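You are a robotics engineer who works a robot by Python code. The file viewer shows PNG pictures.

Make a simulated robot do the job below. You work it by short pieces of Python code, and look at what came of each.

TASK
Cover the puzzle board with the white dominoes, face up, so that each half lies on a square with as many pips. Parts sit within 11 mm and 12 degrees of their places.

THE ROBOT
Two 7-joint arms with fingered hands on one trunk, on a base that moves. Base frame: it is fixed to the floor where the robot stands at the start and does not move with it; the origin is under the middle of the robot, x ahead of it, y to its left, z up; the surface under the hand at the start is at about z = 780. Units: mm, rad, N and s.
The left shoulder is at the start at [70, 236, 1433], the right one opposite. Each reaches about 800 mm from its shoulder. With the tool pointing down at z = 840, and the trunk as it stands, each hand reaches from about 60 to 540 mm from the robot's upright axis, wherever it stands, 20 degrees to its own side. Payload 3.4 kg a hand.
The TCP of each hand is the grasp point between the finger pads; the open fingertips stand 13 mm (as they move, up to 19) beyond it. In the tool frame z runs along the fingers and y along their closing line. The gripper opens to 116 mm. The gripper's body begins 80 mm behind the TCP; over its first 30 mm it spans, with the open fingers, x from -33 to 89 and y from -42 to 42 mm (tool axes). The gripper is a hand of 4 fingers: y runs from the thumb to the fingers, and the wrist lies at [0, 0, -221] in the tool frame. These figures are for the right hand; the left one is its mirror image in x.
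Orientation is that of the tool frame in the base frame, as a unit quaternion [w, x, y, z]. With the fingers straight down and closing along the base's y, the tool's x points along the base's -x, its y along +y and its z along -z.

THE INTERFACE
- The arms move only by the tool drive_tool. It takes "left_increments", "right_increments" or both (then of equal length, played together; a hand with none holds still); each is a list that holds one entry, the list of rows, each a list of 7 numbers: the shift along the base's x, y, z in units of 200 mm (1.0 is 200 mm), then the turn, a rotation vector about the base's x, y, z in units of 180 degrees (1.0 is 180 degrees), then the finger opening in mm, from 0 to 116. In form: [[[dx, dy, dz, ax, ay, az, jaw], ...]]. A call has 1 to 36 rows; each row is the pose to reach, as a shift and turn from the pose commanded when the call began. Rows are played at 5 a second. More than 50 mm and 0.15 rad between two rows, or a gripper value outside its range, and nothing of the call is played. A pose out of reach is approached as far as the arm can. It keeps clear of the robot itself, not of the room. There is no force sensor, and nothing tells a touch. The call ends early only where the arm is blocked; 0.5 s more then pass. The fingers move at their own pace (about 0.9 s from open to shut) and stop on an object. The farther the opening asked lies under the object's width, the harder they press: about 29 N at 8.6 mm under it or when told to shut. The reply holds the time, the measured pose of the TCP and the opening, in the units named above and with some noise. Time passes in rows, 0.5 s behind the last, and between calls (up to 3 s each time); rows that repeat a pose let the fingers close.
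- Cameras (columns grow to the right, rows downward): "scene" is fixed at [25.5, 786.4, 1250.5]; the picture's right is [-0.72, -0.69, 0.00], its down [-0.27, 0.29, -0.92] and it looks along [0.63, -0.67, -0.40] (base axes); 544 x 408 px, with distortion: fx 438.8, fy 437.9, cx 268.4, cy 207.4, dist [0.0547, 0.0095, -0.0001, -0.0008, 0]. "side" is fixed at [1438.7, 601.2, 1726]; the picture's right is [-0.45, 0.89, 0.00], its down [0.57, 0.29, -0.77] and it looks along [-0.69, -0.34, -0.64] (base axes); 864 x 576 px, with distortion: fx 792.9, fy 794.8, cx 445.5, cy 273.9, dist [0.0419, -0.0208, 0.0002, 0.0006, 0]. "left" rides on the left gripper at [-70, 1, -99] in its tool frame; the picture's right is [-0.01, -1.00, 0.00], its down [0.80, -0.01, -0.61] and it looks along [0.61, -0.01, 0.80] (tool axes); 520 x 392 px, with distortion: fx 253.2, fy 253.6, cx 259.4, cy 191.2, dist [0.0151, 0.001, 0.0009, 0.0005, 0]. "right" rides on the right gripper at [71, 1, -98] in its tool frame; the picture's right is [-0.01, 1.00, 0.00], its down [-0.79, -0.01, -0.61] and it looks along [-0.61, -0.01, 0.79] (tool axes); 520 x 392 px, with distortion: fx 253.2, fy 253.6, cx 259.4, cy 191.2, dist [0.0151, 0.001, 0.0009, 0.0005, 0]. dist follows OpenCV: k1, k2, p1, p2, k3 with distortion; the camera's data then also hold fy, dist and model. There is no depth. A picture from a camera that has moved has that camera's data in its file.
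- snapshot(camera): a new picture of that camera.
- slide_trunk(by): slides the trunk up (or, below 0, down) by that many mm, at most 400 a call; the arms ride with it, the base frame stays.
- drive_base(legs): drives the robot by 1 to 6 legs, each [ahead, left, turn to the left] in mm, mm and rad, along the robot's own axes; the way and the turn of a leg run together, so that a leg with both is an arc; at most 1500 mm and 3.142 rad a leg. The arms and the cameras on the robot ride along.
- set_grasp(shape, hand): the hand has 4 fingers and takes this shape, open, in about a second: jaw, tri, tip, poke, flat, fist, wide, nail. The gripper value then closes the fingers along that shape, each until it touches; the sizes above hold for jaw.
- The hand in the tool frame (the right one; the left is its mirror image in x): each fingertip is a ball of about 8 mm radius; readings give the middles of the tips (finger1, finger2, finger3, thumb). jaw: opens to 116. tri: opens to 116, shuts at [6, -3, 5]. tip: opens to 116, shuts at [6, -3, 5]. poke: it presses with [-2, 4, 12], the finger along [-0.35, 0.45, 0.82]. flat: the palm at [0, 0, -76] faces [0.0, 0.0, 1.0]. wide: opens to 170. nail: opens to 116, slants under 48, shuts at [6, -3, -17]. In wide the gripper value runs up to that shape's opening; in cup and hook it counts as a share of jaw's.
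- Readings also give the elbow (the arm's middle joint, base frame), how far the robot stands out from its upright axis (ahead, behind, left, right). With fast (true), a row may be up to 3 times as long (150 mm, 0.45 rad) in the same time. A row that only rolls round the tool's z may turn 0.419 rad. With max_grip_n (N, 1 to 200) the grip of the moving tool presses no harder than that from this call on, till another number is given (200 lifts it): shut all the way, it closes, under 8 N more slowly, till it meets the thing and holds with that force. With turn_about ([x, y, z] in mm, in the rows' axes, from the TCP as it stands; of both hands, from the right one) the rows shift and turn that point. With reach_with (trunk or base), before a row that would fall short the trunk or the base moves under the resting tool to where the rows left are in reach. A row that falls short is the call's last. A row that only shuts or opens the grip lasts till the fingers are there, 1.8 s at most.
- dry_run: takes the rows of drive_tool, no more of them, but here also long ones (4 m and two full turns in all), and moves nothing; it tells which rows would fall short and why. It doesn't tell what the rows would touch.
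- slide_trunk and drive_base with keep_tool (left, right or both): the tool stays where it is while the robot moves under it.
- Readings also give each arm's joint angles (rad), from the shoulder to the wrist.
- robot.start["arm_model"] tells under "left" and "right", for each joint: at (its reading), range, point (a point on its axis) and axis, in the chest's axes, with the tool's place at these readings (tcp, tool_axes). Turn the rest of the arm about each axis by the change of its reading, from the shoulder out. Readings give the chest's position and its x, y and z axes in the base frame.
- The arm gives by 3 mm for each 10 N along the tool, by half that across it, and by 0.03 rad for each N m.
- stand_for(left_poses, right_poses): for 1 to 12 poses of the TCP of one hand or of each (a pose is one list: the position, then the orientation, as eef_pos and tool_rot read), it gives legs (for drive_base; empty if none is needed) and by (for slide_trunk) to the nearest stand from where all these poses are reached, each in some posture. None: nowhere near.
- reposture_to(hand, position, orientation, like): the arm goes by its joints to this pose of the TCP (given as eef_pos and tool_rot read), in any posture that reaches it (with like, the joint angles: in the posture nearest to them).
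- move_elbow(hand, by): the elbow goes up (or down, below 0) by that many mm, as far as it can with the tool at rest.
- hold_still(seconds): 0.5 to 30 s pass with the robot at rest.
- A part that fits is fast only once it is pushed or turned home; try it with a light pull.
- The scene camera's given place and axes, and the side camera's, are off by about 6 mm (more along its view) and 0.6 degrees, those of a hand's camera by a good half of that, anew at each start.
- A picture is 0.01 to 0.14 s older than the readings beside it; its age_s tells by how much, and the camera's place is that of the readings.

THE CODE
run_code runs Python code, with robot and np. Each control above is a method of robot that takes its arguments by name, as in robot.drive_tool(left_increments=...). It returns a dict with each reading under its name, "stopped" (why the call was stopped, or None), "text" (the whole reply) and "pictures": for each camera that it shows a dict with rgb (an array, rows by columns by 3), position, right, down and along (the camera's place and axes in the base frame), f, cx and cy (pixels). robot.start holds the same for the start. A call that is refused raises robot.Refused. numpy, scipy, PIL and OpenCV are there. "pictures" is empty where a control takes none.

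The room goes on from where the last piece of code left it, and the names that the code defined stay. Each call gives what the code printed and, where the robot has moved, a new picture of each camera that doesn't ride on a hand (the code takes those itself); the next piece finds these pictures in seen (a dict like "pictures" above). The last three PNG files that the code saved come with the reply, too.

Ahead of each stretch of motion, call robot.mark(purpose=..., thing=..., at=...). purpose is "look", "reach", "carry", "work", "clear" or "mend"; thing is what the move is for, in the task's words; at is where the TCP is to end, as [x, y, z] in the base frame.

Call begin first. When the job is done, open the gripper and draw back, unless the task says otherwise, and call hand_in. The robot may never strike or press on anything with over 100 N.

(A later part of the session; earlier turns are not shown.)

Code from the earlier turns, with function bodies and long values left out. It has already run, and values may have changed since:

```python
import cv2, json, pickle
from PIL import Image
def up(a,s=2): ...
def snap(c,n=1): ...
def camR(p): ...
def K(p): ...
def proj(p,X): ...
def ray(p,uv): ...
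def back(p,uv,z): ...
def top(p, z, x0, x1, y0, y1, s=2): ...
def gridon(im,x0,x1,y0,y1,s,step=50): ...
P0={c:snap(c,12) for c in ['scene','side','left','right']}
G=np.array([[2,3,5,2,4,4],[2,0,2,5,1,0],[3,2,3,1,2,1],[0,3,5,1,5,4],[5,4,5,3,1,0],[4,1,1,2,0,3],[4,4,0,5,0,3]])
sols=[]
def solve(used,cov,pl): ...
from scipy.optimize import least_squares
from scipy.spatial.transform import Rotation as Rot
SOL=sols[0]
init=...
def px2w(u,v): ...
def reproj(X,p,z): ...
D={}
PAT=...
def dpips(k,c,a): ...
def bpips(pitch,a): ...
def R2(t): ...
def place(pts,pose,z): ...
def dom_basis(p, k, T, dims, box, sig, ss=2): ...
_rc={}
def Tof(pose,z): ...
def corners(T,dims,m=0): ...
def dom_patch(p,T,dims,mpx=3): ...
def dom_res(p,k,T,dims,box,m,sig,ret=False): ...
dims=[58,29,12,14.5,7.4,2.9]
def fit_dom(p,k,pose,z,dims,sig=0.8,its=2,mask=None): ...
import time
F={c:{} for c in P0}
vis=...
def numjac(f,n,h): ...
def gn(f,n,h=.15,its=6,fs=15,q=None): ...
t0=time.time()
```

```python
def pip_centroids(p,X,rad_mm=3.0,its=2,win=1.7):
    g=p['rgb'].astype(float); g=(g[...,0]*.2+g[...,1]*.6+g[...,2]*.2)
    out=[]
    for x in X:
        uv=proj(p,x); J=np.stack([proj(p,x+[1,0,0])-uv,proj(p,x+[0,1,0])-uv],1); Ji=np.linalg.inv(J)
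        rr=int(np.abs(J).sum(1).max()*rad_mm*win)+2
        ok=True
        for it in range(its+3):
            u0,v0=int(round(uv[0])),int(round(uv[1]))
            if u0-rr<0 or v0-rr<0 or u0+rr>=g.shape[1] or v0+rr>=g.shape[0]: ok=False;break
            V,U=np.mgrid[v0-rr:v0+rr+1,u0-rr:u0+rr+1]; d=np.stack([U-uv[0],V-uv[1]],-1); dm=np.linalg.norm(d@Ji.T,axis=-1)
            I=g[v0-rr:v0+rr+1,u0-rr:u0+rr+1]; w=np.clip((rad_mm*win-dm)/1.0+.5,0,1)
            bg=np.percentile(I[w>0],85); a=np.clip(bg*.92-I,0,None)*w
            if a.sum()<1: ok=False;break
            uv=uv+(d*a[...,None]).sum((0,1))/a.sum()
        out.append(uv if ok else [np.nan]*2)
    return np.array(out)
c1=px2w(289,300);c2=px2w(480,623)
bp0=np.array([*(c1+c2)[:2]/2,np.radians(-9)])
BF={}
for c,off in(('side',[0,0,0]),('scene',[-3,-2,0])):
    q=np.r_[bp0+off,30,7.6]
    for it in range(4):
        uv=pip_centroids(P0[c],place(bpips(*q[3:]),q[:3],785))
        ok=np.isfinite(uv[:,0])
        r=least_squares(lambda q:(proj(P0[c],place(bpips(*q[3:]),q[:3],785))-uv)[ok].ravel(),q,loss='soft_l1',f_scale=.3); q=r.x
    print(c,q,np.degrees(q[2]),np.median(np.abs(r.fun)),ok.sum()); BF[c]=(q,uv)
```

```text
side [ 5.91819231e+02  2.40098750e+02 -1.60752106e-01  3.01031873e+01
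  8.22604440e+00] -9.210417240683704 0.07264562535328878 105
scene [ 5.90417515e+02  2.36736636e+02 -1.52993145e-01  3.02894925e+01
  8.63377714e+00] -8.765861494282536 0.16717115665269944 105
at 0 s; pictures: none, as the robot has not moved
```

```python
dims=[58,28,11,14.5,7.54,2.85]
SIG={'left':1.17,'right':.85,'side':.45,'scene':.7}
for c in vis:
    for k in vis[c]:
        F[c][k]=fit_dom(P0[c],k,F[c][k][0],791,dims,sig=SIG[c],its=1)
def adj(p,q):
    p=dict(p); Rm=camR(p)@Rot.from_rotvec(q[3:]).as_matrix().T
    p['position']=p['position']+q[:3]; p['right'],p['down'],p['along']=Rm
    return p
cams=['side','scene','right','left']; keys=list(D)
cp=np.array([[20,10],[20,-10],[-20,10],[-20,-10.]])
obs=[(c,k,proj(P0[c],place(cp,F[c][k][0],791))) for c in cams for k in F[c] if F[c][k][1]<(15)]
print(len(obs))
def res(x):
    cq={c:adj(P0[c],x[6*i:6*i+6]*[1,1,1,.01,.01,.01]) for i,c in enumerate(cams)}
    zt,zb,pitch=x[24:27]; bp=x[27:30]; dp=x[30:].reshape(-1,3); r=[]
    for c,k,uv in obs: r.append((proj(cq[c],place(cp,dp[keys.index(k)],zt))-uv).ravel()/.15)
    for c in BF: r.append((proj(cq[c],place(bpips(pitch,BF[c][0][4]/BF[c][0][3]*pitch),bp,zb))-BF[c][1]).ravel()/.3)
    for i,c in enumerate(cams):
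        s=1 if i<2 else .55
        r.append(x[6*i:6*i+3]/(4*s)); r.append(x[6*i+3:6*i+6]/(.6*s))
    r.append([(pitch-30)/.05])
    return np.concatenate(r)
x0=np.r_[np.zeros(24),791,785,30,BF['side'][0][:3],np.concatenate([F['side'][k][0] for k in keys])]
rr=least_squares(res,x0,loss='soft_l1',f_scale=2,x_scale='jac')
x=rr.x; print(np.round(x[:24].reshape(4,6),2),x[24:30],np.degrees(x[29]),np.sqrt(np.mean(rr.fun**2)))
C=np.linalg.inv(rr.jac.T@rr.jac); print(np.round(np.sqrt(np.diag(C))[24:30],3))
CQ={c:x[6*i:6*i+6]*[1,1,1,.01,.01,.01] for i,c in enumerate(cams)}
PA={c:adj(P0[c],CQ[c]) for c in cams}
D={k:x[30:].reshape(-1,3)[i] for i,k in enumerate(keys)}; ZT,ZB=x[24:26]; BP=x[27:30]
for k in D: print(k,np.round(D[k]*[1,1,57.3],1))
Image.fromarray(up(P0['side']['rgb'],2)).save('a.png')
Image.fromarray(up(P0['scene']['rgb'],2)).save('b.png')
```

```text
50
[[-3.94  2.44  5.11  0.02  0.08  0.26]
 [ 0.27  4.83  0.72 -0.22 -0.16 -0.45]
 [ 5.56 -1.63 -0.42  0.53 -0.03 -0.14]
 [-2.97 -0.43 -1.14 -0.02  0.35 -0.3 ]] [ 7.92155761e+02  7.89445121e+02  3.01938109e+01  5.86927874e+02
  2.40003959e+02 -1.57701301e-01] -9.035618959210645 1.7185016761033975
[1.48  1.481 0.033 1.998 1.514 0.002]
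(3, 5) [786.1 243.9 -50.5]
(5, 5) [ 774.9  152.5 -172.8]
(2, 4) [751.4  22.  -10.7]
(3, 4) [745.3 -65.2  -4. ]
(2, 3) [ 690.8 -195.4 -147.2]
(0, 4) [674.3  52.7 -39.1]
(0, 2) [661.2 -58.6 -47.3]
(0, 0) [586.6  56.5 -87.6]
(1, 2) [ 564.5 -161.2 -146.8]
(1, 1) [ 531.6  -50.4 -111.1]
(3, 3) [512.2  97.1 173.1]
(2, 2) [ 478.  -145.1  -72.8]
(2, 5) [ 451.6   31.4 -171.8]
(4, 5) [402.4 -51.6 106.4]
(1, 3) [ 370.9 -131.3  -60.8]
(0, 3) [ 305.1 -154.    79.7]
(4, 4) [329.2 -32.6 -84.5]
(0, 5) [346.1  33.5 -13.2]
(1, 4) [371.2 110.  -95.2]
(1, 5) [ 387.5  235.3 -133.2]
(0, 1) [387.2 310.1  -7.2]
at 0 s; pictures: a.png, b.png
```

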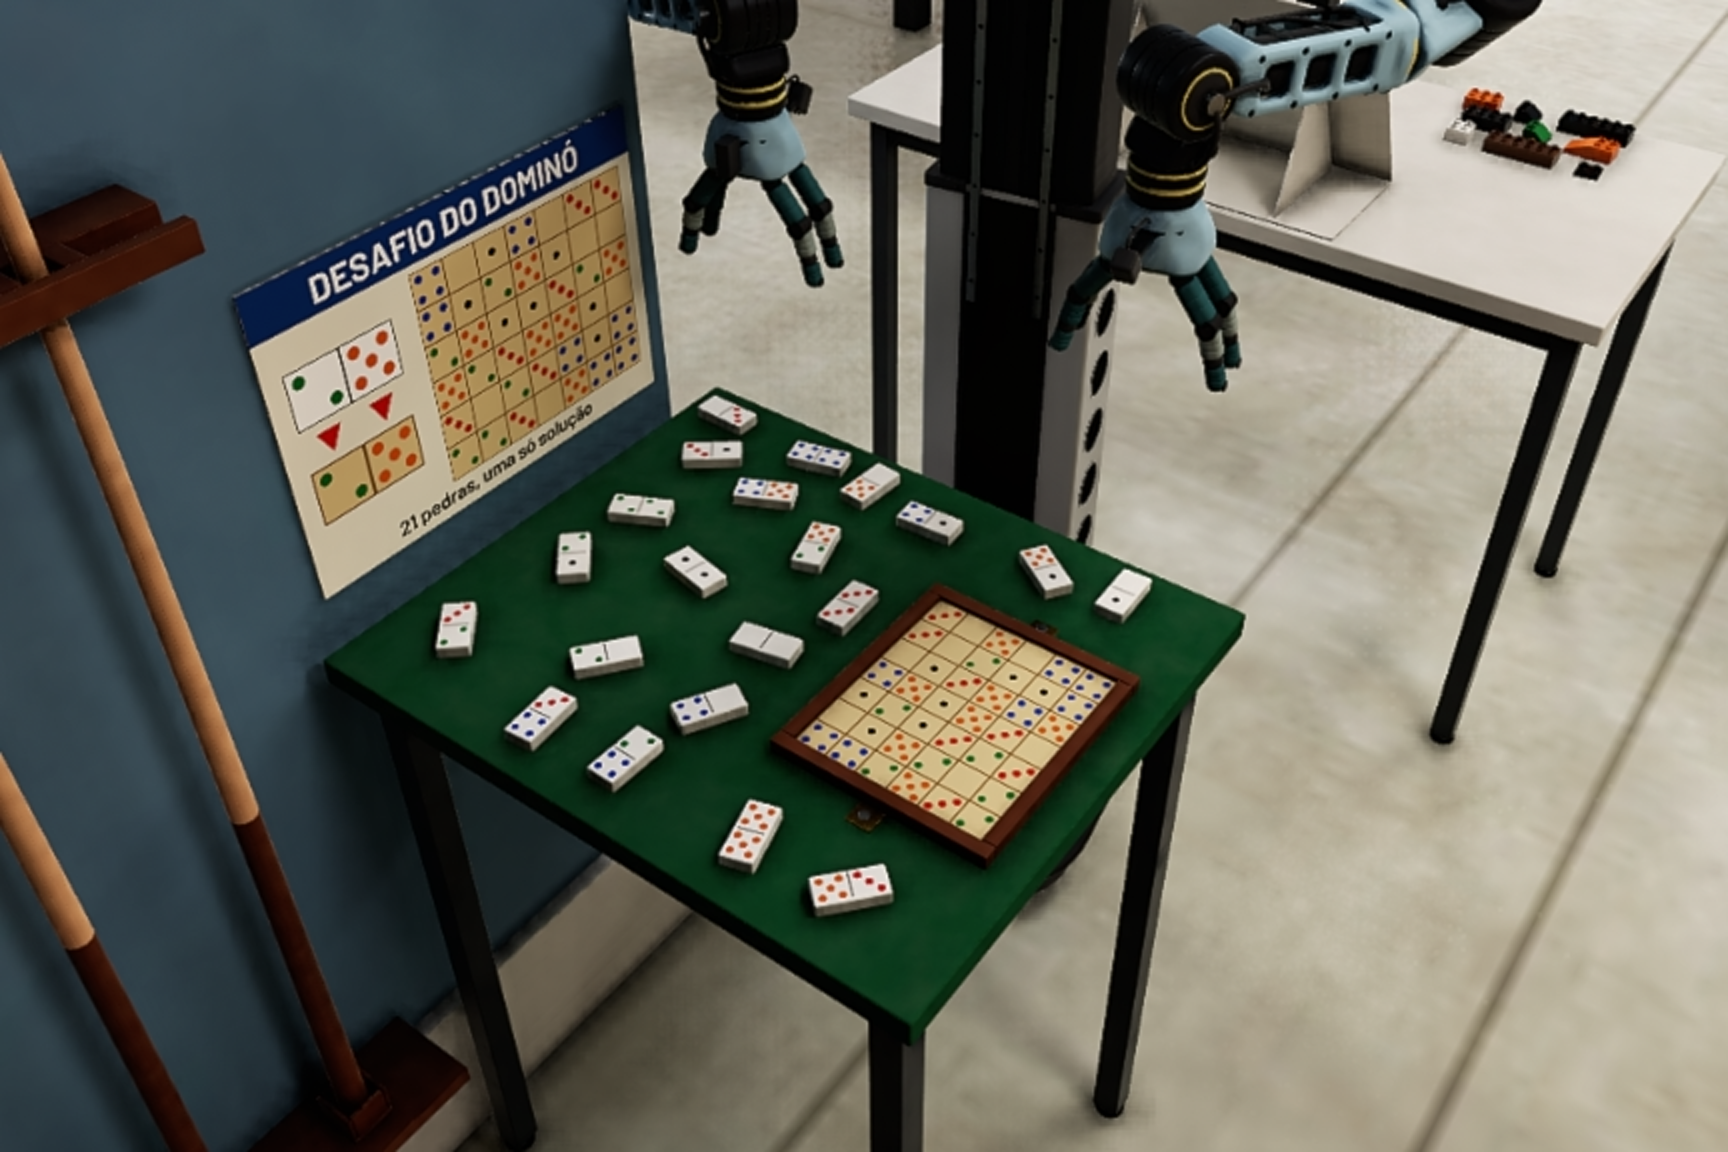

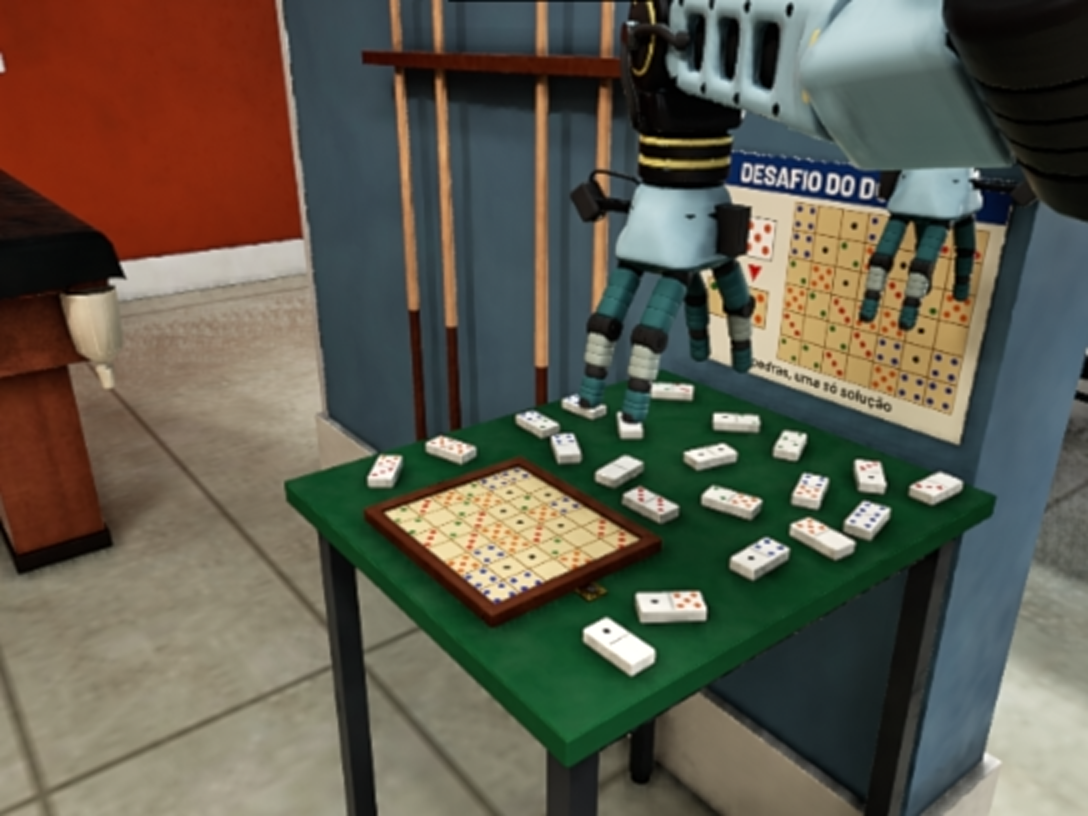

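```python
def tri(obs):
    A=np.zeros((3,3));b=np.zeros(3)
    for p,uv in obs:
        d=ray(p,uv)[0]; M=np.eye(3)-np.outer(d,d); A+=M; b+=M@p['position']
    X=np.linalg.solve(A,b); return np.round(X,1),[np.round(proj(p,X)-uv,1) for p,uv in obs]
h=lambda u,v:np.array([(u-.5)/2,(v-.5)/2])
S,Sc,Rr,Lf=PA['side'],PA['scene'],PA['right'],PA['left']
print('table',[np.round(back(S,h(*q),781)[0]) for q in[(718,388),(1243,615),(915,1022),(325,665)]])
print(tri([(S,h(654,380)),(Sc,h(961,443)),(Rr,h(228,100))]))
print('legs',[np.round(back(S,h(*q),0)[0]) for q in[(1110,1110),(517,1145)]])
print('base left cam',[np.round(back(Lf,h(*q),z)[0]) for z in(200,300) for q in[(557,190),(557,330),(600,366),(617,208),(802,230),(770,340)]])
print('column foot',[np.round(back(Lf,h(*q),z)[0]) for z in(200,300) for q in[(613,313),(722,313),(610,366)]])
for q in [(925,180),(1075,215),(1118,190)]:
    print([np.round(back(S,h(*q),z)[0]) for z in(800,900,1000)])
# pillar edge lines
def planeline(p,a,b):
    d=ray(p,[a,b]); n=np.cross(d[0],d[1]); return n/np.linalg.norm(n),p['position']
n1,o1=planeline(S,h(630,20),h(670,415)); n2,o2=planeline(Sc,h(1045,215),h(915,815))
for z in(800,1100):
    print('pillar',np.linalg.solve([n1[:2],n2[:2]],[n1@o1-n1[2]*z,n2@o2-n2[2]*z]))
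print(robot.stand_for(left_poses=[[786,244,800,0,0,1,0],[587,240,800,0,0,1,0]])['text'])
print(robot.stand_for(right_poses=[[786,244,800,0,0,1,0],[587,240,800,0,0,1,0],[690,-195,800,0,0,1,0],[305,-154,800,0,0,1,0],[387,310,800,0,0,1,0]])['text'])
print(robot.stand_for(left_poses=[[786,244,800,0,0,1,0],[587,240,800,0,0,1,0],[690,-195,800,0,0,1,0],[305,-154,800,0,0,1,0],[387,310,800,0,0,1,0]])['text'])
import inspect
print([m for m in dir(robot) if not m.startswith('_')])
Image.fromarray(np.clip((up(P0['left']['rgb'][60:392,220:440],4)/255.)**.6*255,0,255).astype(np.uint8)).save('a.png')
```

```text
table [array([ 261., -192.,  781.]), array([358., 413., 781.]), array([862., 334., 781.]), array([ 773., -271.,  781.])]
(array([ 313.2, -235.1,  810.6]), [array([ 0. , -0.5]), array([-0.8,  0.3]), array([-0.9, -0.9])])
legs [array([393., 373.,   0.]), array([ 747., -232.,    0.])]
base left cam [array([151., 227., 200.]), array([-141.,  212.,  200.]), array([-235.,  110.,  200.]), array([120., 116., 200.]), array([  80., -235.,  200.]), array([-164., -251.,  200.]), array([181., 234., 300.]), array([-80., 221., 300.]), array([-164.,  130.,  300.]), array([153., 135., 300.]), array([ 118., -178.,  300.]), array([ -99., -192.,  300.])]
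column foot [array([-99.,  97., 200.]), array([ -98., -131.,  200.]), array([-235.,   87.,  200.]), array([-42., 118., 300.]), array([-41., -85., 300.]), array([-164.,  109.,  300.])]
[array([-233., -186.,  800.]), array([ -54., -101.,  900.]), array([ 125.,  -17., 1000.])]
[array([-232.,   18.,  800.]), array([-53.,  81., 900.]), array([ 126.,  144., 1000.])]
[array([-317.,   42.,  800.]), array([-129.,  102.,  900.]), array([  59.,  162., 1000.])]
pillar [ 281.18550421 -242.84492018]
pillar [ 281.90457133 -239.78471245]
legs: [[150.0, 150.0, 0.0], [0.0, 0.0, -0.524]]
by: -400.0
legs: [[150.0, 150.0, 0.0], [0.0, 0.0, 1.047]]
by: -300.0
legs: [[150.0, 150.0, 0.0], [0.0, 0.0, -1.571]]
by: -300.0
['Refused', 'start']
at 0 s; pictures: scene, side, a.png
```

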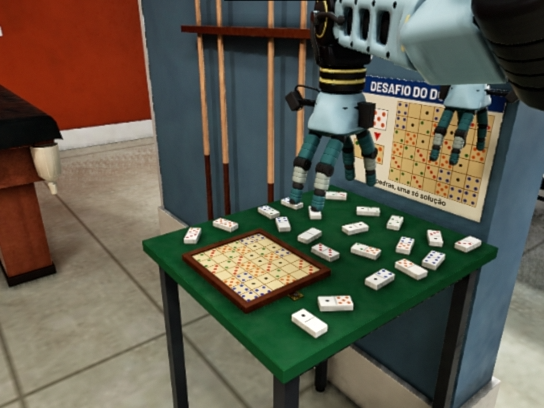

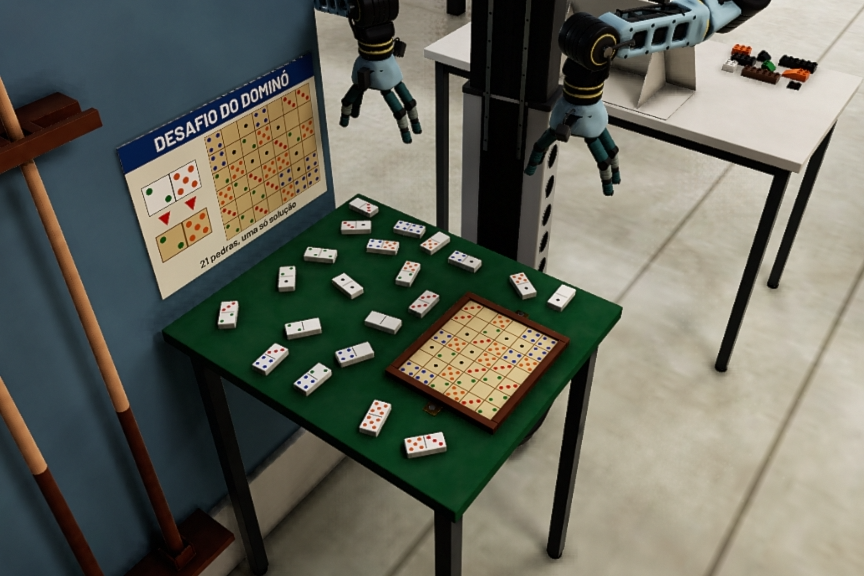

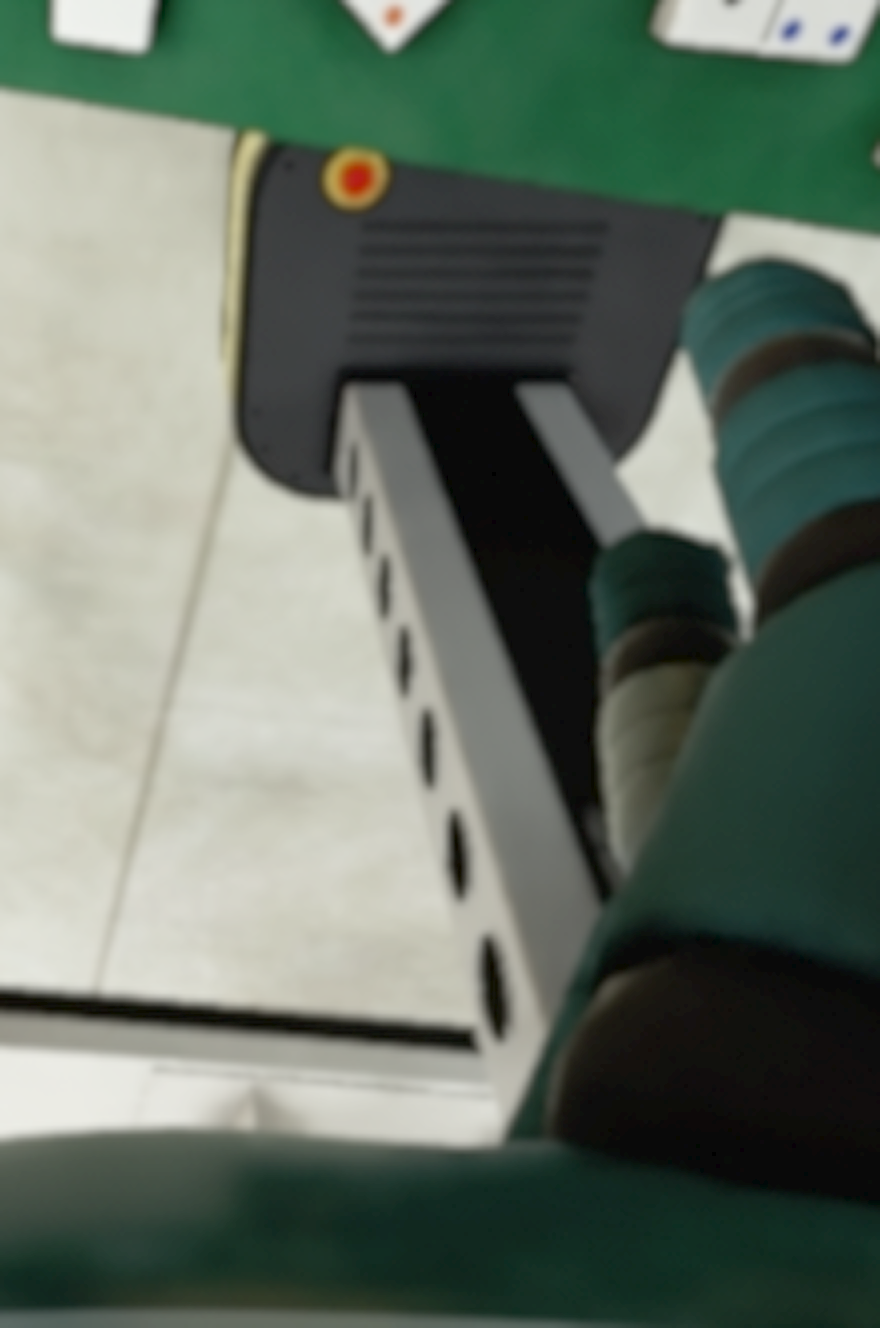

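```python
AM=robot.start['arm_model']
def fk(q,side='left',all=False):
    m=AM[side]; Rm=np.eye(3); t=np.zeros(3); pts=[]; axs=[]
    for i in range(7):
        p=np.array(m['point'][i]); a=np.array(m['axis'][i]); a=a/np.linalg.norm(a)
        pts.append(Rm@p+t); axs.append(Rm@a)
        Ri=Rot.from_rotvec(a*(q[i]-m['at'][i])).as_matrix()
        t=t+Rm@(p-Ri@p); Rm=Rm@Ri
    o=(Rm@np.array(m['tcp'])+t, Rm@np.array(m['tool_axes']).T)
    return o+(np.array(pts),np.array(axs)) if all else o
q=np.array(AM['left']['at'])
for e in(0.035,.2,.4,.6,.8,1,1.5,2,2.2,2.4,2.513):
    qq=q.copy();qq[3]=e; o=fk(qq,all=True); print(e,np.linalg.norm(o[2][5]-o[2][1]).round())
r=robot.dry_run(left_increments=[[[.5,0,-.3,0,0,0,40],[.5,-1,-.3,0,0,.5,40],[2,0,-.3,0,0,0,40]]]); print(r)
print('white table',[np.round(back(S,h(*q),z)[0]) for z in(760,800) for q in[(850,98),(1600,328)]],back(S,h(1443,735),0))
a=[robot.snapshot(camera='left') for i in range(4)]
print(a[0].keys()); print([ (x['pictures']['left']['position'],x['pictures']['left']['along'],x['pictures']['left']['right']) for x in a])
print(np.std([x['pictures']['left']['rgb'].astype(float) for x in a],0).mean())
```

```text
0.035 578.0
0.2 580.0
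0.4 577.0
0.6 568.0
0.8 554.0
1 534.0
1.5 462.0
2 361.0
2.2 314.0
2.4 264.0
2.513 235.0
{'stopped': None, 'text': "left hand would fall short: row 2, 3 (row 2: the arm would meet the robot's body; short by 39.0 mm and 0.297 rad; no clear posture reaches the last pose from here; it does with the base 200.0 mm ahead and 0.0 to the left and the trunk moved by -150.0; with reach_with the robot looks for a place from which the rows are in reach)\nleft fingertips at the last pose, as now bent (base frame): [[782.0, 361.0, 967.0], [744.0, 361.0, 967.0], [744.0, 229.0, 967.0], [782.0, 229.0, 967.0]]", 'left hand would fall short': "row 2, 3 (row 2: the arm would meet the robot's body; short by 39.0 mm and 0.297 rad; no clear posture reaches the last pose from here; it does with the base 200.0 mm ahead and 0.0 to the left and the trunk moved by -150.0; with reach_with the robot looks for a place from which the rows are in reach)", 'left fingertips at the last pose, as now bent (base frame)': [[782.0, 361.0, 967.0], [744.0, 361.0, 967.0], [744.0, 229.0, 967.0], [782.0, 229.0, 967.0]], 'pictures': {}}
white table [array([-485., -427.,  760.]), array([-318.,  625.,  760.]), array([-406., -385.,  800.]), array([-246.,  624.,  800.])] [[-404.40002961  598.85166608    0.        ]]
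dict_keys(['stopped', 'text', 'taken', 'pictures'])
[(array([ 435.2,  295.8, 1131. ]), array([-0.608 , -0.0049, -0.794 ]), array([ 0.0095, -1.    , -0.0011])), (array([ 435.2,  295.8, 1131. ]), array([-0.608 , -0.0049, -0.794 ]), array([ 0.0095, -1.    , -0.0011])), (array([ 435.2,  295.8, 1131. ]), array([-0.608 , -0.0049, -0.794 ]), array([ 0.0095, -1.    , -0.0011])), (array([ 435.2,  295.8, 1131. ]), array([-0.608 , -0.0049, -0.794 ]), array([ 0.0095, -1.    , -0.0011]))]
3.2074037342282464
at 0 s; pictures: scene, side
```

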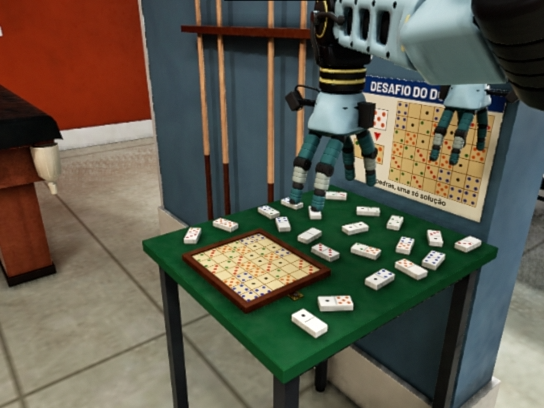

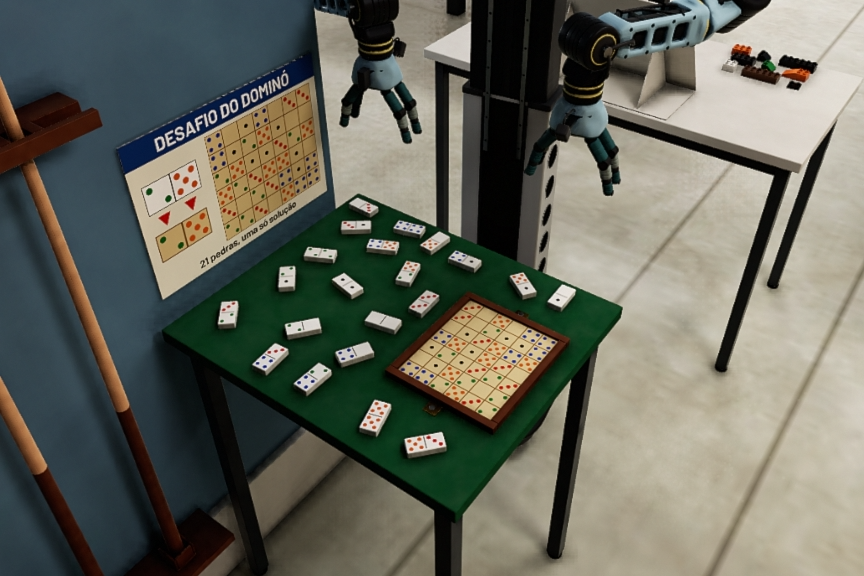

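```python
RNG=np.array(AM['left']['range'])
def Rtool(yaw):  # yaw 0 = start orientation; the left camera then stands on the +x side
    return Rot.from_euler('z',yaw).as_matrix()@np.diag([-1.,1,-1])
def ik(pos,Rt,q,j6=None,side='left',its=60):
    q=np.array(q,float)
    for it in range(its):
        p,Rm,pts,axs=fk(q,side,True)
        e=np.r_[(pos-p)/300,Rot.from_matrix(Rt@Rm.T).as_rotvec()]
        J=np.r_[np.cross(axs,p-pts).T/300,axs.T]
        if j6 is not None:
            J=np.r_[J,.3*np.eye(7)[5:6]]; e=np.r_[e,.3*(j6-q[5])]
        dq=J.T@np.linalg.solve(J@J.T+1e-4*np.eye(len(e)),e)
        n=np.abs(dq).max(); q+=dq*min(1,.2/max(n,1e-9))
        if n<1e-4: break
    return q,np.linalg.norm(e[:3])*300,pts[3]
def to_chest(X,st):
    bx,by,hd,zc=st; return np.r_[R2(-hd)@(np.array(X[:2])-[bx,by]),X[2]-zc]
PITCH=30.4
def cell(r,c,bp=None,pitch=None):
    return place([((3-r)*(pitch or PITCH),(2.5-c)*(pitch or PITCH))],BP if bp is None else bp,0)[0,:2]
SLOT={}
for k,a,b in SOL:
    if G[a]!=k[0]: a,b=b,a
    SLOT[k]=(a,b)
def slotpose(k,bp=None):
    a,b=[cell(*c,bp=bp) for c in SLOT[k]]; return np.r_[(a+b)/2,np.arctan2(*(b-a)[::-1])]
ORD=[(3,3),(0,0),(0,5),(4,4),(0,1),(1,4),(1,5),(2,3),(1,1),(4,5),(5,5),(3,4),(0,3),(1,2),(1,3),(0,4),(2,5),(0,2),(2,2),(2,4),(3,5)]
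STN=(0,0,np.radians(-25),1233);STF=(90,85,np.radians(-56),1233)
q0=np.array(AM['left']['at'])
for i,k in enumerate(ORD):
    st=STN if i<7 else STF
    for nm,P in(('pick',D[k]),('put',slotpose(k))):
        X=to_chest([P[0],P[1],800],st)
        q,e,el=ik(X,Rtool(np.pi),q0-[0,0,0,0,0,0,3.1],j6=-1.5)
        print(k,nm,np.round(X),np.round(q,2),round(e,1),np.round(el),'' if ((q>RNG[:,0]+.1)&(q<RNG[:,1]-.1)).all() else 'LIM')
print([np.round(back(S,h(*q),z)[0]) for z in(50,150,250) for q in[(1110,800),(1085,850),(1045,885)]])
```

```text
(3, 3) pick [ 423.  304. -433.] [ 0.32  0.87 -0.62  1.72  0.89 -1.5  -1.06] 0.0 [ 149.  433. -172.] 
(3, 3) put [ 378.  372. -433.] [-0.06  0.92 -0.22  1.82  0.87 -1.5  -1.24] 0.0 [  86.  449. -172.] 
(0, 0) pick [ 508.  299. -433.] [ 0.63  0.66 -0.74  1.31  0.87 -1.5  -1.2 ] 0.0 [ 219.  387. -172.] 
(0, 0) put [ 370.  401. -433.] [-0.14  0.91 -0.09  1.8   0.87 -1.5  -1.34] 0.0 [  72.  449. -172.] 
(0, 5) pick [ 299.  177. -433.] [ 0.36  0.92 -1.07  2.18  0.73 -1.5  -0.47] 0.0 [ 146.  437. -169.] 
(0, 5) put [ 343.  440. -433.] [-0.32  0.88  0.13  1.8   0.87 -1.5  -1.47] 0.0 [  41.  448. -172.] 
(4, 4) pick [ 312.  110. -433.] [ 0.68  0.72 -1.39  2.06  0.8  -1.5  -0.27] 0.0 [ 213.  395. -170.] 
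(4, 4) put [ 326.  499. -433.] [-0.38  0.85  0.3   1.69  0.89 -1.5  -1.67] 0.0 [  29.  446. -172.] 
(0, 1) pick [ 220.  445. -433.] [-0.82  0.57  0.55  2.11  0.77 -1.5  -1.67] 0.0 [ -78.  395. -170.] 
(0, 1) put [ 418.  399. -433.] [ 0.13  0.89 -0.3   1.61  0.89 -1.5  -1.35] 0.0 [ 119.  443. -172.] 
(1, 4) pick [ 290.  257. -433.] [-0.2   0.96 -0.44  2.23  0.7  -1.5  -0.8 ] 0.0 [  60.  452. -168.] 
(1, 4) put [ 466.  397. -433.] [ 0.38  0.82 -0.45  1.4   0.88 -1.5  -1.4 ] 0.0 [ 165.  426. -172.] 
(1, 5) pick [ 252.  377. -433.] [-0.73  0.71  0.3   2.2   0.72 -1.5  -1.37] 0.0 [ -47.  419. -169.] 
(1, 5) put [ 439.  436. -433.] [ 0.23  0.86 -0.28  1.44  0.89 -1.5  -1.49] 0.0 [ 137.  438. -172.] 
(2, 3) pick [ 568.  341. -433.] [ 0.77  0.38 -0.39  0.8   0.53 -1.5  -1.58] 0.0 [ 267.  325. -165.] 
(2, 3) put [ 129.  455. -433.] [-0.96  0.21  0.76  2.21  0.71 -1.5  -2.01] 0.0 [-136.  311. -168.] 
(1, 1) pick [ 359.  290. -433.] [ 0.05  0.94 -0.49  1.98  0.83 -1.5  -0.95] 0.0 [ 101.  448. -171.] 
(1, 1) put [  86.  475. -433.] [-0.96  0.08  0.9   2.17  0.74 -1.5  -2.21] 0.0 [-144.  280. -169.] 
(4, 5) pick [ 288.  183. -433.] [ 0.29  0.94 -1.02  2.22  0.71 -1.5  -0.48] 0.0 [ 133.  442. -168.] 
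(4, 5) put [  63.  517. -433.] [-0.94  0.13  1.    2.03  0.81 -1.5  -2.34] 0.0 [-140.  293. -170.] 
(5, 5) pick [ 327.  606. -433.] [-0.15  0.86  0.37  1.27  0.86 -1.5  -2.04] 0.0 [  68.  450. -171.] 
(5, 5) put [ 128.  498. -433.] [-0.92  0.29  0.84  2.08  0.79 -1.5  -2.08] 0.0 [-125.  333. -170.] 
(3, 4) pick [ 491.  459. -433.] [ 0.5   0.73 -0.34  1.09  0.8  -1.5  -1.66] 0.0 [ 193.  411. -170.] 
(3, 4) put [ 106.  519. -433.] [-0.92  0.26  0.92  2.02  0.81 -1.5  -2.19] 0.0 [-127.  327. -170.] 
(0, 3) pick [ 318.   45. -433.] [ 0.82  0.5  -1.52  1.92  0.85 -1.5  -0.14] 0.0 [ 255.  340. -171.] 
(0, 3) put [ 104.  562. -433.] [-0.88  0.35  0.97  1.86  0.86 -1.5  -2.27] 0.0 [-113.  351. -171.] 
(1, 2) pick [ 469.  256. -433.] [ 0.58  0.72 -0.85  1.54  0.9  -1.5  -1.  ] 0.0 [ 204.  400. -172.] 
(1, 2) put [ 214.  501. -433.] [-0.78  0.58  0.66  1.96  0.84 -1.5  -1.84] 0.0 [ -71.  400. -171.] 
(1, 3) pick [ 336.  112. -433.] [ 0.69  0.7  -1.34  1.99  0.83 -1.5  -0.34] 0.0 [ 217.  390. -171.] 
(1, 3) put [ 170.  521. -433.] [-0.85  0.47  0.79  1.96  0.84 -1.5  -2.  ] 0.0 [ -95.  376. -171.] 
(0, 4) pick [ 354.  466. -433.] [-0.26  0.88  0.13  1.7   0.89 -1.5  -1.56] 0.0 [  52.  449. -172.] 
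(0, 4) put [ 257.  502. -433.] [-0.66  0.7   0.55  1.87  0.86 -1.5  -1.76] 0.0 [ -35.  424. -171.] 
(2, 5) pick [ 247.  270. -433.] [-0.55  0.88 -0.17  2.34  0.6  -1.5  -0.91] 0.0 [  -0.  443. -166.] 
(2, 5) put [ 191.  543. -433.] [-0.78  0.56  0.77  1.85  0.86 -1.5  -2.  ] 0.0 [ -74.  397. -172.] 
(0, 2) pick [ 438.  393. -433.] [ 0.25  0.87 -0.39  1.54  0.9  -1.5  -1.35] 0.0 [ 139.  437. -172.] 
(0, 2) put [ 147.  563. -433.] [-0.83  0.47  0.88  1.83  0.87 -1.5  -2.16] 0.0 [ -92.  378. -172.] 
(2, 2) pick [ 408.  193. -433.] [ 0.56  0.77 -1.02  1.81  0.87 -1.5  -0.71] 0.0 [ 195.  408. -172.] 
(2, 2) put [ 146.  606. -433.] [-0.76  0.55  0.92  1.65  0.89 -1.5  -2.26] 0.0 [ -73.  397. -172.] 
(2, 4) pick [ 422.  513. -433.] [ 0.18  0.86 -0.08  1.28  0.86 -1.5  -1.74] 0.0 [ 129.  441. -171.] 
(2, 4) put [ 234.  545. -433.] [-0.68  0.67  0.66  1.77  0.88 -1.5  -1.92] 0.0 [ -41.  420. -172.] 
(3, 5) pick [ 258.  666. -433.] [-0.26  0.84  0.63  1.14  0.82 -1.5  -2.3 ] 0.0 [  47.  449. -171.] 
(3, 5) put [ 189.  586. -433.] [-0.72  0.61  0.81  1.68  0.89 -1.5  -2.12] 0.0 [ -56.  410. -172.] 
[array([-18., 215.,  50.]), array([ 80., 216.,  50.]), array([158., 190.,  50.]), array([ 68., 238., 150.]), array([160., 239., 150.]), array([234., 214., 150.]), array([155., 261., 250.]), array([241., 262., 250.]), array([310., 239., 250.])]
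at 0 s; pictures: none, as the robot has not moved
```

```python
wrap=lambda a:(a+np.pi)%(2*np.pi)-np.pi
def j7pi(P,st):
    q,e,el=ik(to_chest([P[0],P[1],805],st),Rtool(np.pi),q0-[0,0,0,0,0,0,3.1],j6=-1.5); return q[6]
WALLP=np.array([281,-242.]);WALLN=np.array([.157,.988])
def options(k,st):
    a=j7pi(D[k],st); sp=slotpose(k); b=j7pi(sp,st); out=[]
    for f in(0,1):
        for n in range(-2,2):
            p1=D[k][2]+f*np.pi+2*np.pi*n; ja=a+p1-st[2]+np.pi
            if abs(ja)>2.6: continue
            cam=D[k][:2]+100*np.array([np.cos(p1),np.sin(p1)])
            if (cam-WALLP)@WALLN<50: continue
            for g in((0,1) if k[0]==k[1] else(0,)):
                for m in range(-2,2):
                    p2=sp[2]+(f+g)*np.pi+2*np.pi*m; jb=b+p2-st[2]+np.pi
                    if abs(jb)>2.6: continue
                    out.append((p1,p2,ja,jb))
    return out
def plan(order,psi0):
    best=[(0,psi0,[])]
    for k in order:
        st=STN if ORD.index(k)<7 else STF
        nb=[]
        for o in options(k,st):
            c,ps,l=min(((c+abs(o[0]-ps)+1.3*abs(o[1]-o[0])+.5*max(0,abs(o[2])-2.2)+.5*max(0,abs(o[3])-2.2),ps,l) for c,ps,l in best),key=lambda z:z[0])
            nb.append((c,o[1],l+[(k,o)]))
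        best=nb
    return min(best,key=lambda z:z[0])
c,_,PL=plan(ORD,np.radians(-25))
print(c)
for k,o in PL: print(k,np.round(np.degrees(o[:2])),np.round(o[2:],2),SLOT[k])
# finger room at each pick (fingers open 40)
def boxdist(pt,pose,L=58,W=29):
    l=R2(-pose[2])@(pt-pose[:2]); return np.linalg.norm(np.maximum(np.abs(l)-[L/2,W/2],0))
for i,k in enumerate(ORD):
    tips=place([(a,b) for a in(-19,19) for b in(-28,28)],D[k],0)[:,:2]
    d=min([boxdist(t,D[j])-8 for t in tips for j in ORD[i+1:]]+[99]); db=min(boxdist(t,BP,242,212)-8 for t in tips)
    print(k,round(d,1),round(db,1),end=' | ')
```

```text
Traceback (most recent call last):
  File "code11", line 30, in <module>
    c,_,PL=plan(ORD,np.radians(-25))
           ~~~~^^^^^^^^^^^^^^^^^^^^^
  File "code11", line 26, in plan
    c,ps,l=min(((c+abs(o[0]-ps)+1.3*abs(o[1]-o[0])+.5*max(0,abs(o[2])-2.2)+.5*max(0,abs(o[3])-2.2),ps,l) for c,ps,l in best),key=lambda z:z[0])
           ~~~^^^^^^^^^^^^^^^^^^^^^^^^^^^^^^^^^^^^^^^^^^^^^^^^^^^^^^^^^^^^^^^^^^^^^^^^^^^^^^^^^^^^^^^^^^^^^^^^^^^^^^^^^^^^^^^^^^^^^^^^^^^^^^^^^
ValueError: min() iterable argument is empty
at 0 s; pictures: none, as the robot has not moved
```

```python
def options(k,st,lim=2.85):
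    a=j7pi(D[k],st); sp=slotpose(k); b=j7pi(sp,st); out=[]
    for f in(0,1):
        for n in range(-2,2):
            p1=D[k][2]+f*np.pi+2*np.pi*n; ja=a+p1-st[2]+np.pi
            if abs(ja)>lim: continue
            cam=D[k][:2]+100*np.array([np.cos(p1),np.sin(p1)])
            if (cam-WALLP)@WALLN<30: continue
            for g in((0,1) if k[0]==k[1] else(0,)):
                for m in range(-2,2):
                    p2=sp[2]+(f+g)*np.pi+2*np.pi*m; jb=b+p2-st[2]+np.pi
                    if abs(jb)>lim: continue
                    out.append((p1,p2,ja,jb))
    return out
for i,k in enumerate(ORD):
    print(k,[(np.round(np.degrees(o[:2])).astype(int).tolist(),np.round(o[2:],1).tolist()) for o in options(k,STN if i<7 else STF,3.0)])
def boxdist(pt,pose,L=58,W=29):
    l=R2(-pose[2])@(pt-pose[:2]); return np.linalg.norm(np.maximum(np.abs(l)-[L/2,W/2],0))
for i,k in enumerate(ORD):
    tips=place([(a,b) for a in(-19,19) for b in(-28,28)],D[k],0)[:,:2]
    d=min([boxdist(t,D[j])-8 for t in tips for j in ORD[i+1:]]+[99]); db=min(boxdist(t,BP,242,212)-8 for t in tips)
    print(k,round(d,1),round(db,1),round((D[k][:2]-WALLP)@WALLN),end=' | ')
```

```text
(3, 3) [([-187, -189], [-0.7, -0.9]), ([-187, -9], [-0.7, 2.2]), ([-7, -9], [2.4, 2.2]), ([-7, -189], [2.4, -0.9])]
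(0, 0) [([-88, -189], [0.9, -1.0]), ([-88, -9], [0.9, 2.1]), ([-268, -9], [-2.3, 2.1]), ([-268, -189], [-2.3, -1.0])]
(0, 5) [([-13, -99], [2.9, 0.4]), ([-193, -279], [-0.2, -2.8])]
(4, 4) [([-84, -99], [1.9, 0.2]), ([-84, -279], [1.9, -3.0]), ([-264, -279], [-1.3, -3.0]), ([-264, -99], [-1.3, 0.2])]
(0, 1) [([-7, -279], [1.8, -2.6]), ([-187, -99], [-1.3, 0.5])]
(1, 4) [([-95, -189], [1.1, -1.1]), ([-275, -9], [-2.0, 2.0])]
(1, 5) [([-133, -99], [-0.1, 0.4])]
(2, 3) [([-147, -9], [0.0, 2.0])]
(1, 1) [([-111, -99], [1.2, 0.2]), ([-111, -279], [1.2, -2.9]), ([-291, -279], [-1.9, -2.9]), ([-291, -99], [-1.9, 0.2])]
(4, 5) [([-254, -9], [-0.8, 1.6]), ([-74, -189], [2.4, -1.5])]
(5, 5) [([-173, -189], [-0.9, -1.2]), ([-173, -9], [-0.9, 1.9]), ([7, -9], [2.2, 1.9]), ([7, -189], [2.2, -1.2])]
(3, 4) [([-4, -189], [2.4, -1.4]), ([-184, -9], [-0.7, 1.8])]
(0, 3) [([-280, -9], [-0.9, 1.7])]
(1, 2) [([-147, -189], [0.6, -1.0]), ([-327, -9], [-2.6, 2.1])]
(1, 3) [([-61, -279], [2.7, -2.7]), ([-241, -99], [-0.4, 0.4])]
(0, 4) [([-39, -9], [1.9, 2.2]), ([-219, -189], [-1.2, -0.9])]
(2, 5) [([-172, -99], [0.2, 0.4]), ([-352, -279], [-2.9, -2.7])]
(0, 2) [([-47, -189], [2.0, -1.3]), ([-227, -9], [-1.2, 1.8])]
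(2, 2) [([-73, -189], [2.2, -1.4]), ([-73, -9], [2.2, 1.7]), ([-253, -9], [-1.0, 1.7]), ([-253, -189], [-1.0, -1.4])]
(2, 4) [([-11, -99], [2.2, 0.5]), ([-191, -279], [-0.9, -2.7])]
(3, 5) [([-50, -99], [1.0, 0.3]), ([-230, -279], [-2.2, -2.9])]
(3, 3) 16.6 10.2 371 | (0, 0) 25.4 43.1 343 | (0, 5) 6.7 118.3 282 | (4, 4) 18.4 182.9 214 | (0, 1) 6.7 59.4 562 | (1, 4) 44.5 49.3 362 | (1, 5) 99 33.4 488 | (2, 3) 59.6 269.9 110 | (1, 1) 45.1 157.1 229 | (4, 5) 16.1 173.8 207 | (5, 5) 21.8 44.3 467 | (3, 4) 31.5 149.0 248 | (0, 3) 12.4 308.2 91 | (1, 2) 29.3 252.2 124 | (1, 3) 44.5 255.4 123 | (0, 4) 20.1 23.5 353 | (2, 5) 99 80.9 297 | (0, 2) 56.4 135.5 241 | (2, 2) 99 254.0 127 | (2, 4) 99 71.5 335 | (3, 5) 99 34.3 559 |
at 0 s; pictures: none, as the robot has not moved
```

```python
c,_,PL=None,None,None
_o=options
def options(k,st,lim=2.95): return _o(k,st,lim)
c,_,PL=plan(ORD,np.radians(-25))
for k,o in PL: print(k,np.round(np.degrees(o[:2])),np.round(o[2:],2),SLOT[k])
from scipy.interpolate import CubicSpline, PchipInterpolator
def timed(curve,vmax=40,wmax=.14,acc=11,v0=10,v1=6,zones=None):
    # curve: dense array [x,y,z,yaw,jaw]; gives rows with a soft start and end
    d=np.diff(curve,axis=0); ds=np.maximum(np.linalg.norm(d[:,:3],axis=1),np.abs(d[:,3])*vmax/wmax)+1e-9
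    s=np.r_[0,np.cumsum(ds)]; L=s[-1]
    v=np.minimum(vmax,np.minimum(np.sqrt(v0**2*.5+2*acc*s),np.sqrt(v1**2*.3+2*acc*(L-s))))
    t=np.r_[0,np.cumsum(ds/((v[1:]+v[:-1])/2))]; n=max(1,int(np.ceil(t[-1])))
    tt=np.arange(1,n+1)/n*t[-1]
    return np.stack([np.interp(tt,t,curve[:,j]) for j in range(5)],1)
def bez(P,n=300):
    from scipy.special import comb
    P=np.array(P,float);m=len(P)-1;t=np.linspace(0,1,n)[:,None]
    return sum(comb(m,i)*t**i*(1-t)**(m-i)*P[i] for i in range(m+1))
def rows_of(path,cur):
    return [[float((r[0]-cur[0])/200),float((r[1]-cur[1])/200),float((r[2]-cur[2])/200),0.,0.,float((r[3]-cur[3])/np.pi),float(r[4])] for r in path]
curR=np.array([338.8,-81.5,1012.5,0,116])
pr=timed(bez([curR,[150,-110,980,0,116],[120,-200,920,0,116],[125,-330,880,0,116]]))
print(np.round(pr[:,:3]))
print(robot.dry_run(right_increments=[rows_of(pr,curR)])['text'])
```

```text
(3, 3) [-7. -9.] [2.41 2.19] ((5, 5), (6, 5))
(0, 0) [-88.  -9.] [0.86 2.1 ] ((5, 4), (6, 4))
(0, 5) [-13. -99.] [2.9  0.39] ((6, 2), (6, 3))
(4, 4) [-84. -99.] [1.85 0.19] ((6, 0), (6, 1))
(0, 1) [-187.  -99.] [-1.35  0.51] ((4, 5), (4, 4))
(1, 4) [ -95. -189.] [ 1.13 -1.11] ((2, 5), (3, 5))
(1, 5) [-133.  -99.] [-0.1   0.37] ((3, 3), (3, 4))
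(2, 3) [-147.   -9.] [0.01 1.97] ((5, 3), (4, 3))
(1, 1) [-111.  -99.] [1.24 0.2 ] ((5, 1), (5, 2))
(4, 5) [ -74. -189.] [ 2.38 -1.5 ] ((5, 0), (4, 0))
(5, 5) [-173. -189.] [-0.92 -1.25] ((3, 2), (4, 2))
(3, 4) [-184.   -9.] [-0.74  1.78] ((3, 1), (4, 1))
(0, 3) [-280.   -9.] [-0.9   1.71] ((3, 0), (2, 0))
(1, 2) [-147. -189.] [ 0.57 -1.01] ((1, 4), (2, 4))
(1, 3) [-241.  -99.] [-0.4  0.4] ((2, 3), (2, 2))
(0, 4) [-219. -189.] [-1.25 -0.93] ((1, 5), (0, 5))
(2, 5) [-172.  -99.] [0.24 0.4 ] ((1, 2), (1, 3))
(0, 2) [ -47. -189.] [ 1.95 -1.32] ((1, 1), (2, 1))
(2, 2) [-253. -189.] [-0.99 -1.43] ((0, 0), (1, 0))
(2, 4) [-191. -279.] [-0.94 -2.66] ((0, 3), (0, 4))
(3, 5) [-230. -279.] [-2.19 -2.86] ((0, 1), (0, 2))
[[ 327.  -83. 1010.]
 [ 305.  -88. 1006.]
 [ 274.  -95.  999.]
 [ 238. -108.  988.]
 [ 205. -125.  976.]
 [ 177. -147.  961.]
 [ 154. -175.  945.]
 [ 139. -207.  929.]
 [ 130. -241.  913.]
 [ 125. -276.  898.]
 [ 125. -304.  888.]
 [ 125. -322.  883.]
 [ 125. -330.  880.]]
every row is in reach
right fingertips at the last pose, as now bent (base frame): [[104.0, -265.0, 876.0], [142.0, -265.0, 876.0], [142.0, -397.0, 876.0], [104.0, -397.0, 876.0]]
at 0 s; pictures: scene, side
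```

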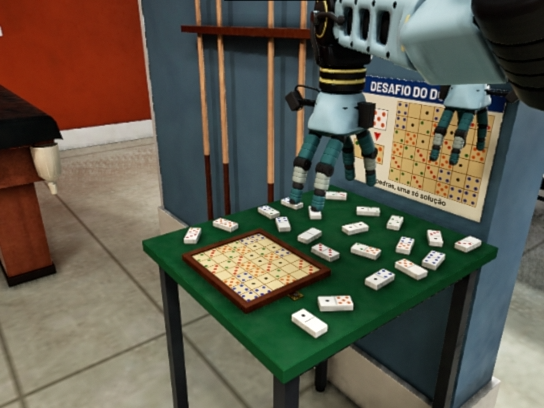

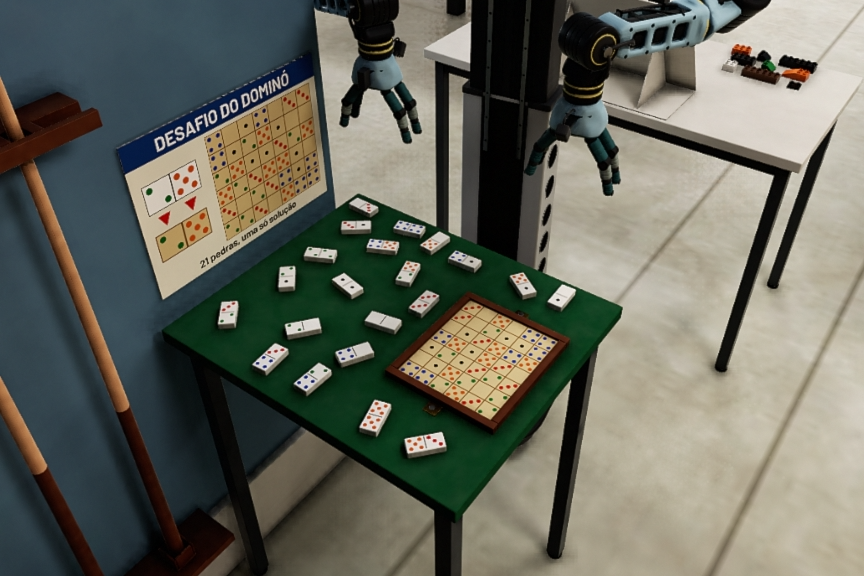

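```python
LOG=[];VIEWS=[]
def q2R(q): return Rot.from_quat([q[1],q[2],q[3],q[0]]).as_matrix()
def state(r):
    Rm=q2R(r['left_tool_rot']); yaw=np.arctan2(-Rm[1,0],-Rm[0,0])
    return np.array(r['left_eef_pos']),Rm,yaw
def show(r):
    p,Rm,yaw=state(r)
    print('t',r['time_s'],'stop',r['stopped'],'pos',p,'yaw %.2f'%np.degrees(yaw),'tilt',np.round(np.degrees(Rm[:2,2]),2),'w',r['left_width'],'q',r['left_joint angles'],'chest',r['chest position'])
def view(tag,n=6):
    p=snap('left',n); p['tag']=tag; p['r']=LOG[-1]; VIEWS.append(p); return p
P0['left']['tag']='start';P0['left']['r']=robot.start;VIEWS.append(P0['left'])
curL=np.array([364.1,295.1,1031.3,0,116])
tgt=np.array([423,304,1045,np.radians(18),42])
n=len(pr); s=np.arange(1,n+1)/n; s=s*s*(3-2*s)
pl=curL+(tgt-curL)*s[:,None]
robot.mark(purpose='reach',thing='the 3-3 domino',at=[512,97,845])
r=robot.drive_tool(left_increments=[rows_of(pl,curL)],right_increments=[rows_of(pr,curR)]);LOG.append(r);print(r['text'])
view('a')
if r['stopped'] is None:
    r=robot.drive_base(legs=[[0,0,float(np.radians(-25))]]);LOG.append(r);print(r['text'])
    p=view('b'); Image.fromarray(up(p['rgb'])).save('l.png')
```

```text
time_s: 3.9
left_eef_pos: [421.6, 304.2, 1045.1]
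left_tool_rot: [0.0, -0.156, 0.988, 0.002]
left_width: 41.5
left_shape: jaw
left_fingertips: [[-19.7, 28.5, 4.4], [18.8, 29.1, 4.8], [19.3, -29.0, 5.1], [-19.3, -28.7, 5.2]]
left_joint angles: [0.199, 0.749, -0.337, 1.854, 0.78, -1.74, 2.327]
left_elbow: [138.5, 417.5, 1234.5]
right_eef_pos: [123.8, -329.1, 880.9]
right_tool_rot: [-0.001, 0.0, 1.0, 0.0]
right_width: 115.8
right_shape: jaw
right_fingertips: [[19.2, 66.4, 4.7], [-18.7, 65.2, 5.6], [-19.3, -65.2, 4.3], [19.2, -65.8, 4.8]]
right_joint angles: [-0.36, 1.344, -1.005, 2.059, 0.293, -0.728, -0.344]
right_elbow: [53.9, -497.4, 1349.1]
left joints allow a turn about the tool's z of: [5.585, -1.396]
right joints allow a turn about the tool's z of: [5.061, -2.793]
trunk travel left (down, up): [-940.0, 0.0]
robot x, y, heading: [1.7, -1.5, -0.0]
stands out: [515.0, 263.0, 491.0, 567.0]
chest position: [2.1, -1.3, 1432.2]
chest axes: [[1.0, 0.0, -0.0012], [0.0, 1.0, 0.0003], [0.0012, -0.0003, 1.0]]
time_s: 5.5
left_eef_pos: [511.4, 95.3, 1045.9]
left_tool_rot: [0.0, 0.064, 0.998, 0.002]
left_width: 41.5
left_shape: jaw
left_fingertips: [[-19.7, 28.5, 4.4], [18.8, 29.1, 4.8], [19.3, -29.0, 5.1], [-19.3, -28.7, 5.2]]
left_joint angles: [0.202, 0.749, -0.337, 1.852, 0.78, -1.742, 2.325]
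left_elbow: [299.4, 316.7, 1237.7]
right_eef_pos: [-28.0, -352.9, 880.8]
right_tool_rot: [0.0, 0.219, 0.976, 0.0]
right_width: 115.8
right_shape: jaw
right_fingertips: [[19.2, 66.4, 4.7], [-18.7, 65.2, 5.6], [-19.3, -65.2, 4.3], [19.2, -65.8, 4.8]]
right_joint angles: [-0.36, 1.342, -1.005, 2.058, 0.293, -0.726, -0.346]
right_elbow: [-164.7, -470.7, 1348.4]
trunk travel left (down, up): [-940.0, 0.0]
robot x, y, heading: [2.4, -0.8, -0.444]
stands out: [515.0, 263.0, 490.0, 567.0]
chest position: [0.7, -1.7, 1433.3]
chest axes: [[0.9045, -0.4265, -0.0011], [0.4265, 0.9045, 0.0009], [0.0006, -0.0013, 1.0]]
at 5 s; pictures: scene, side, l.png
```

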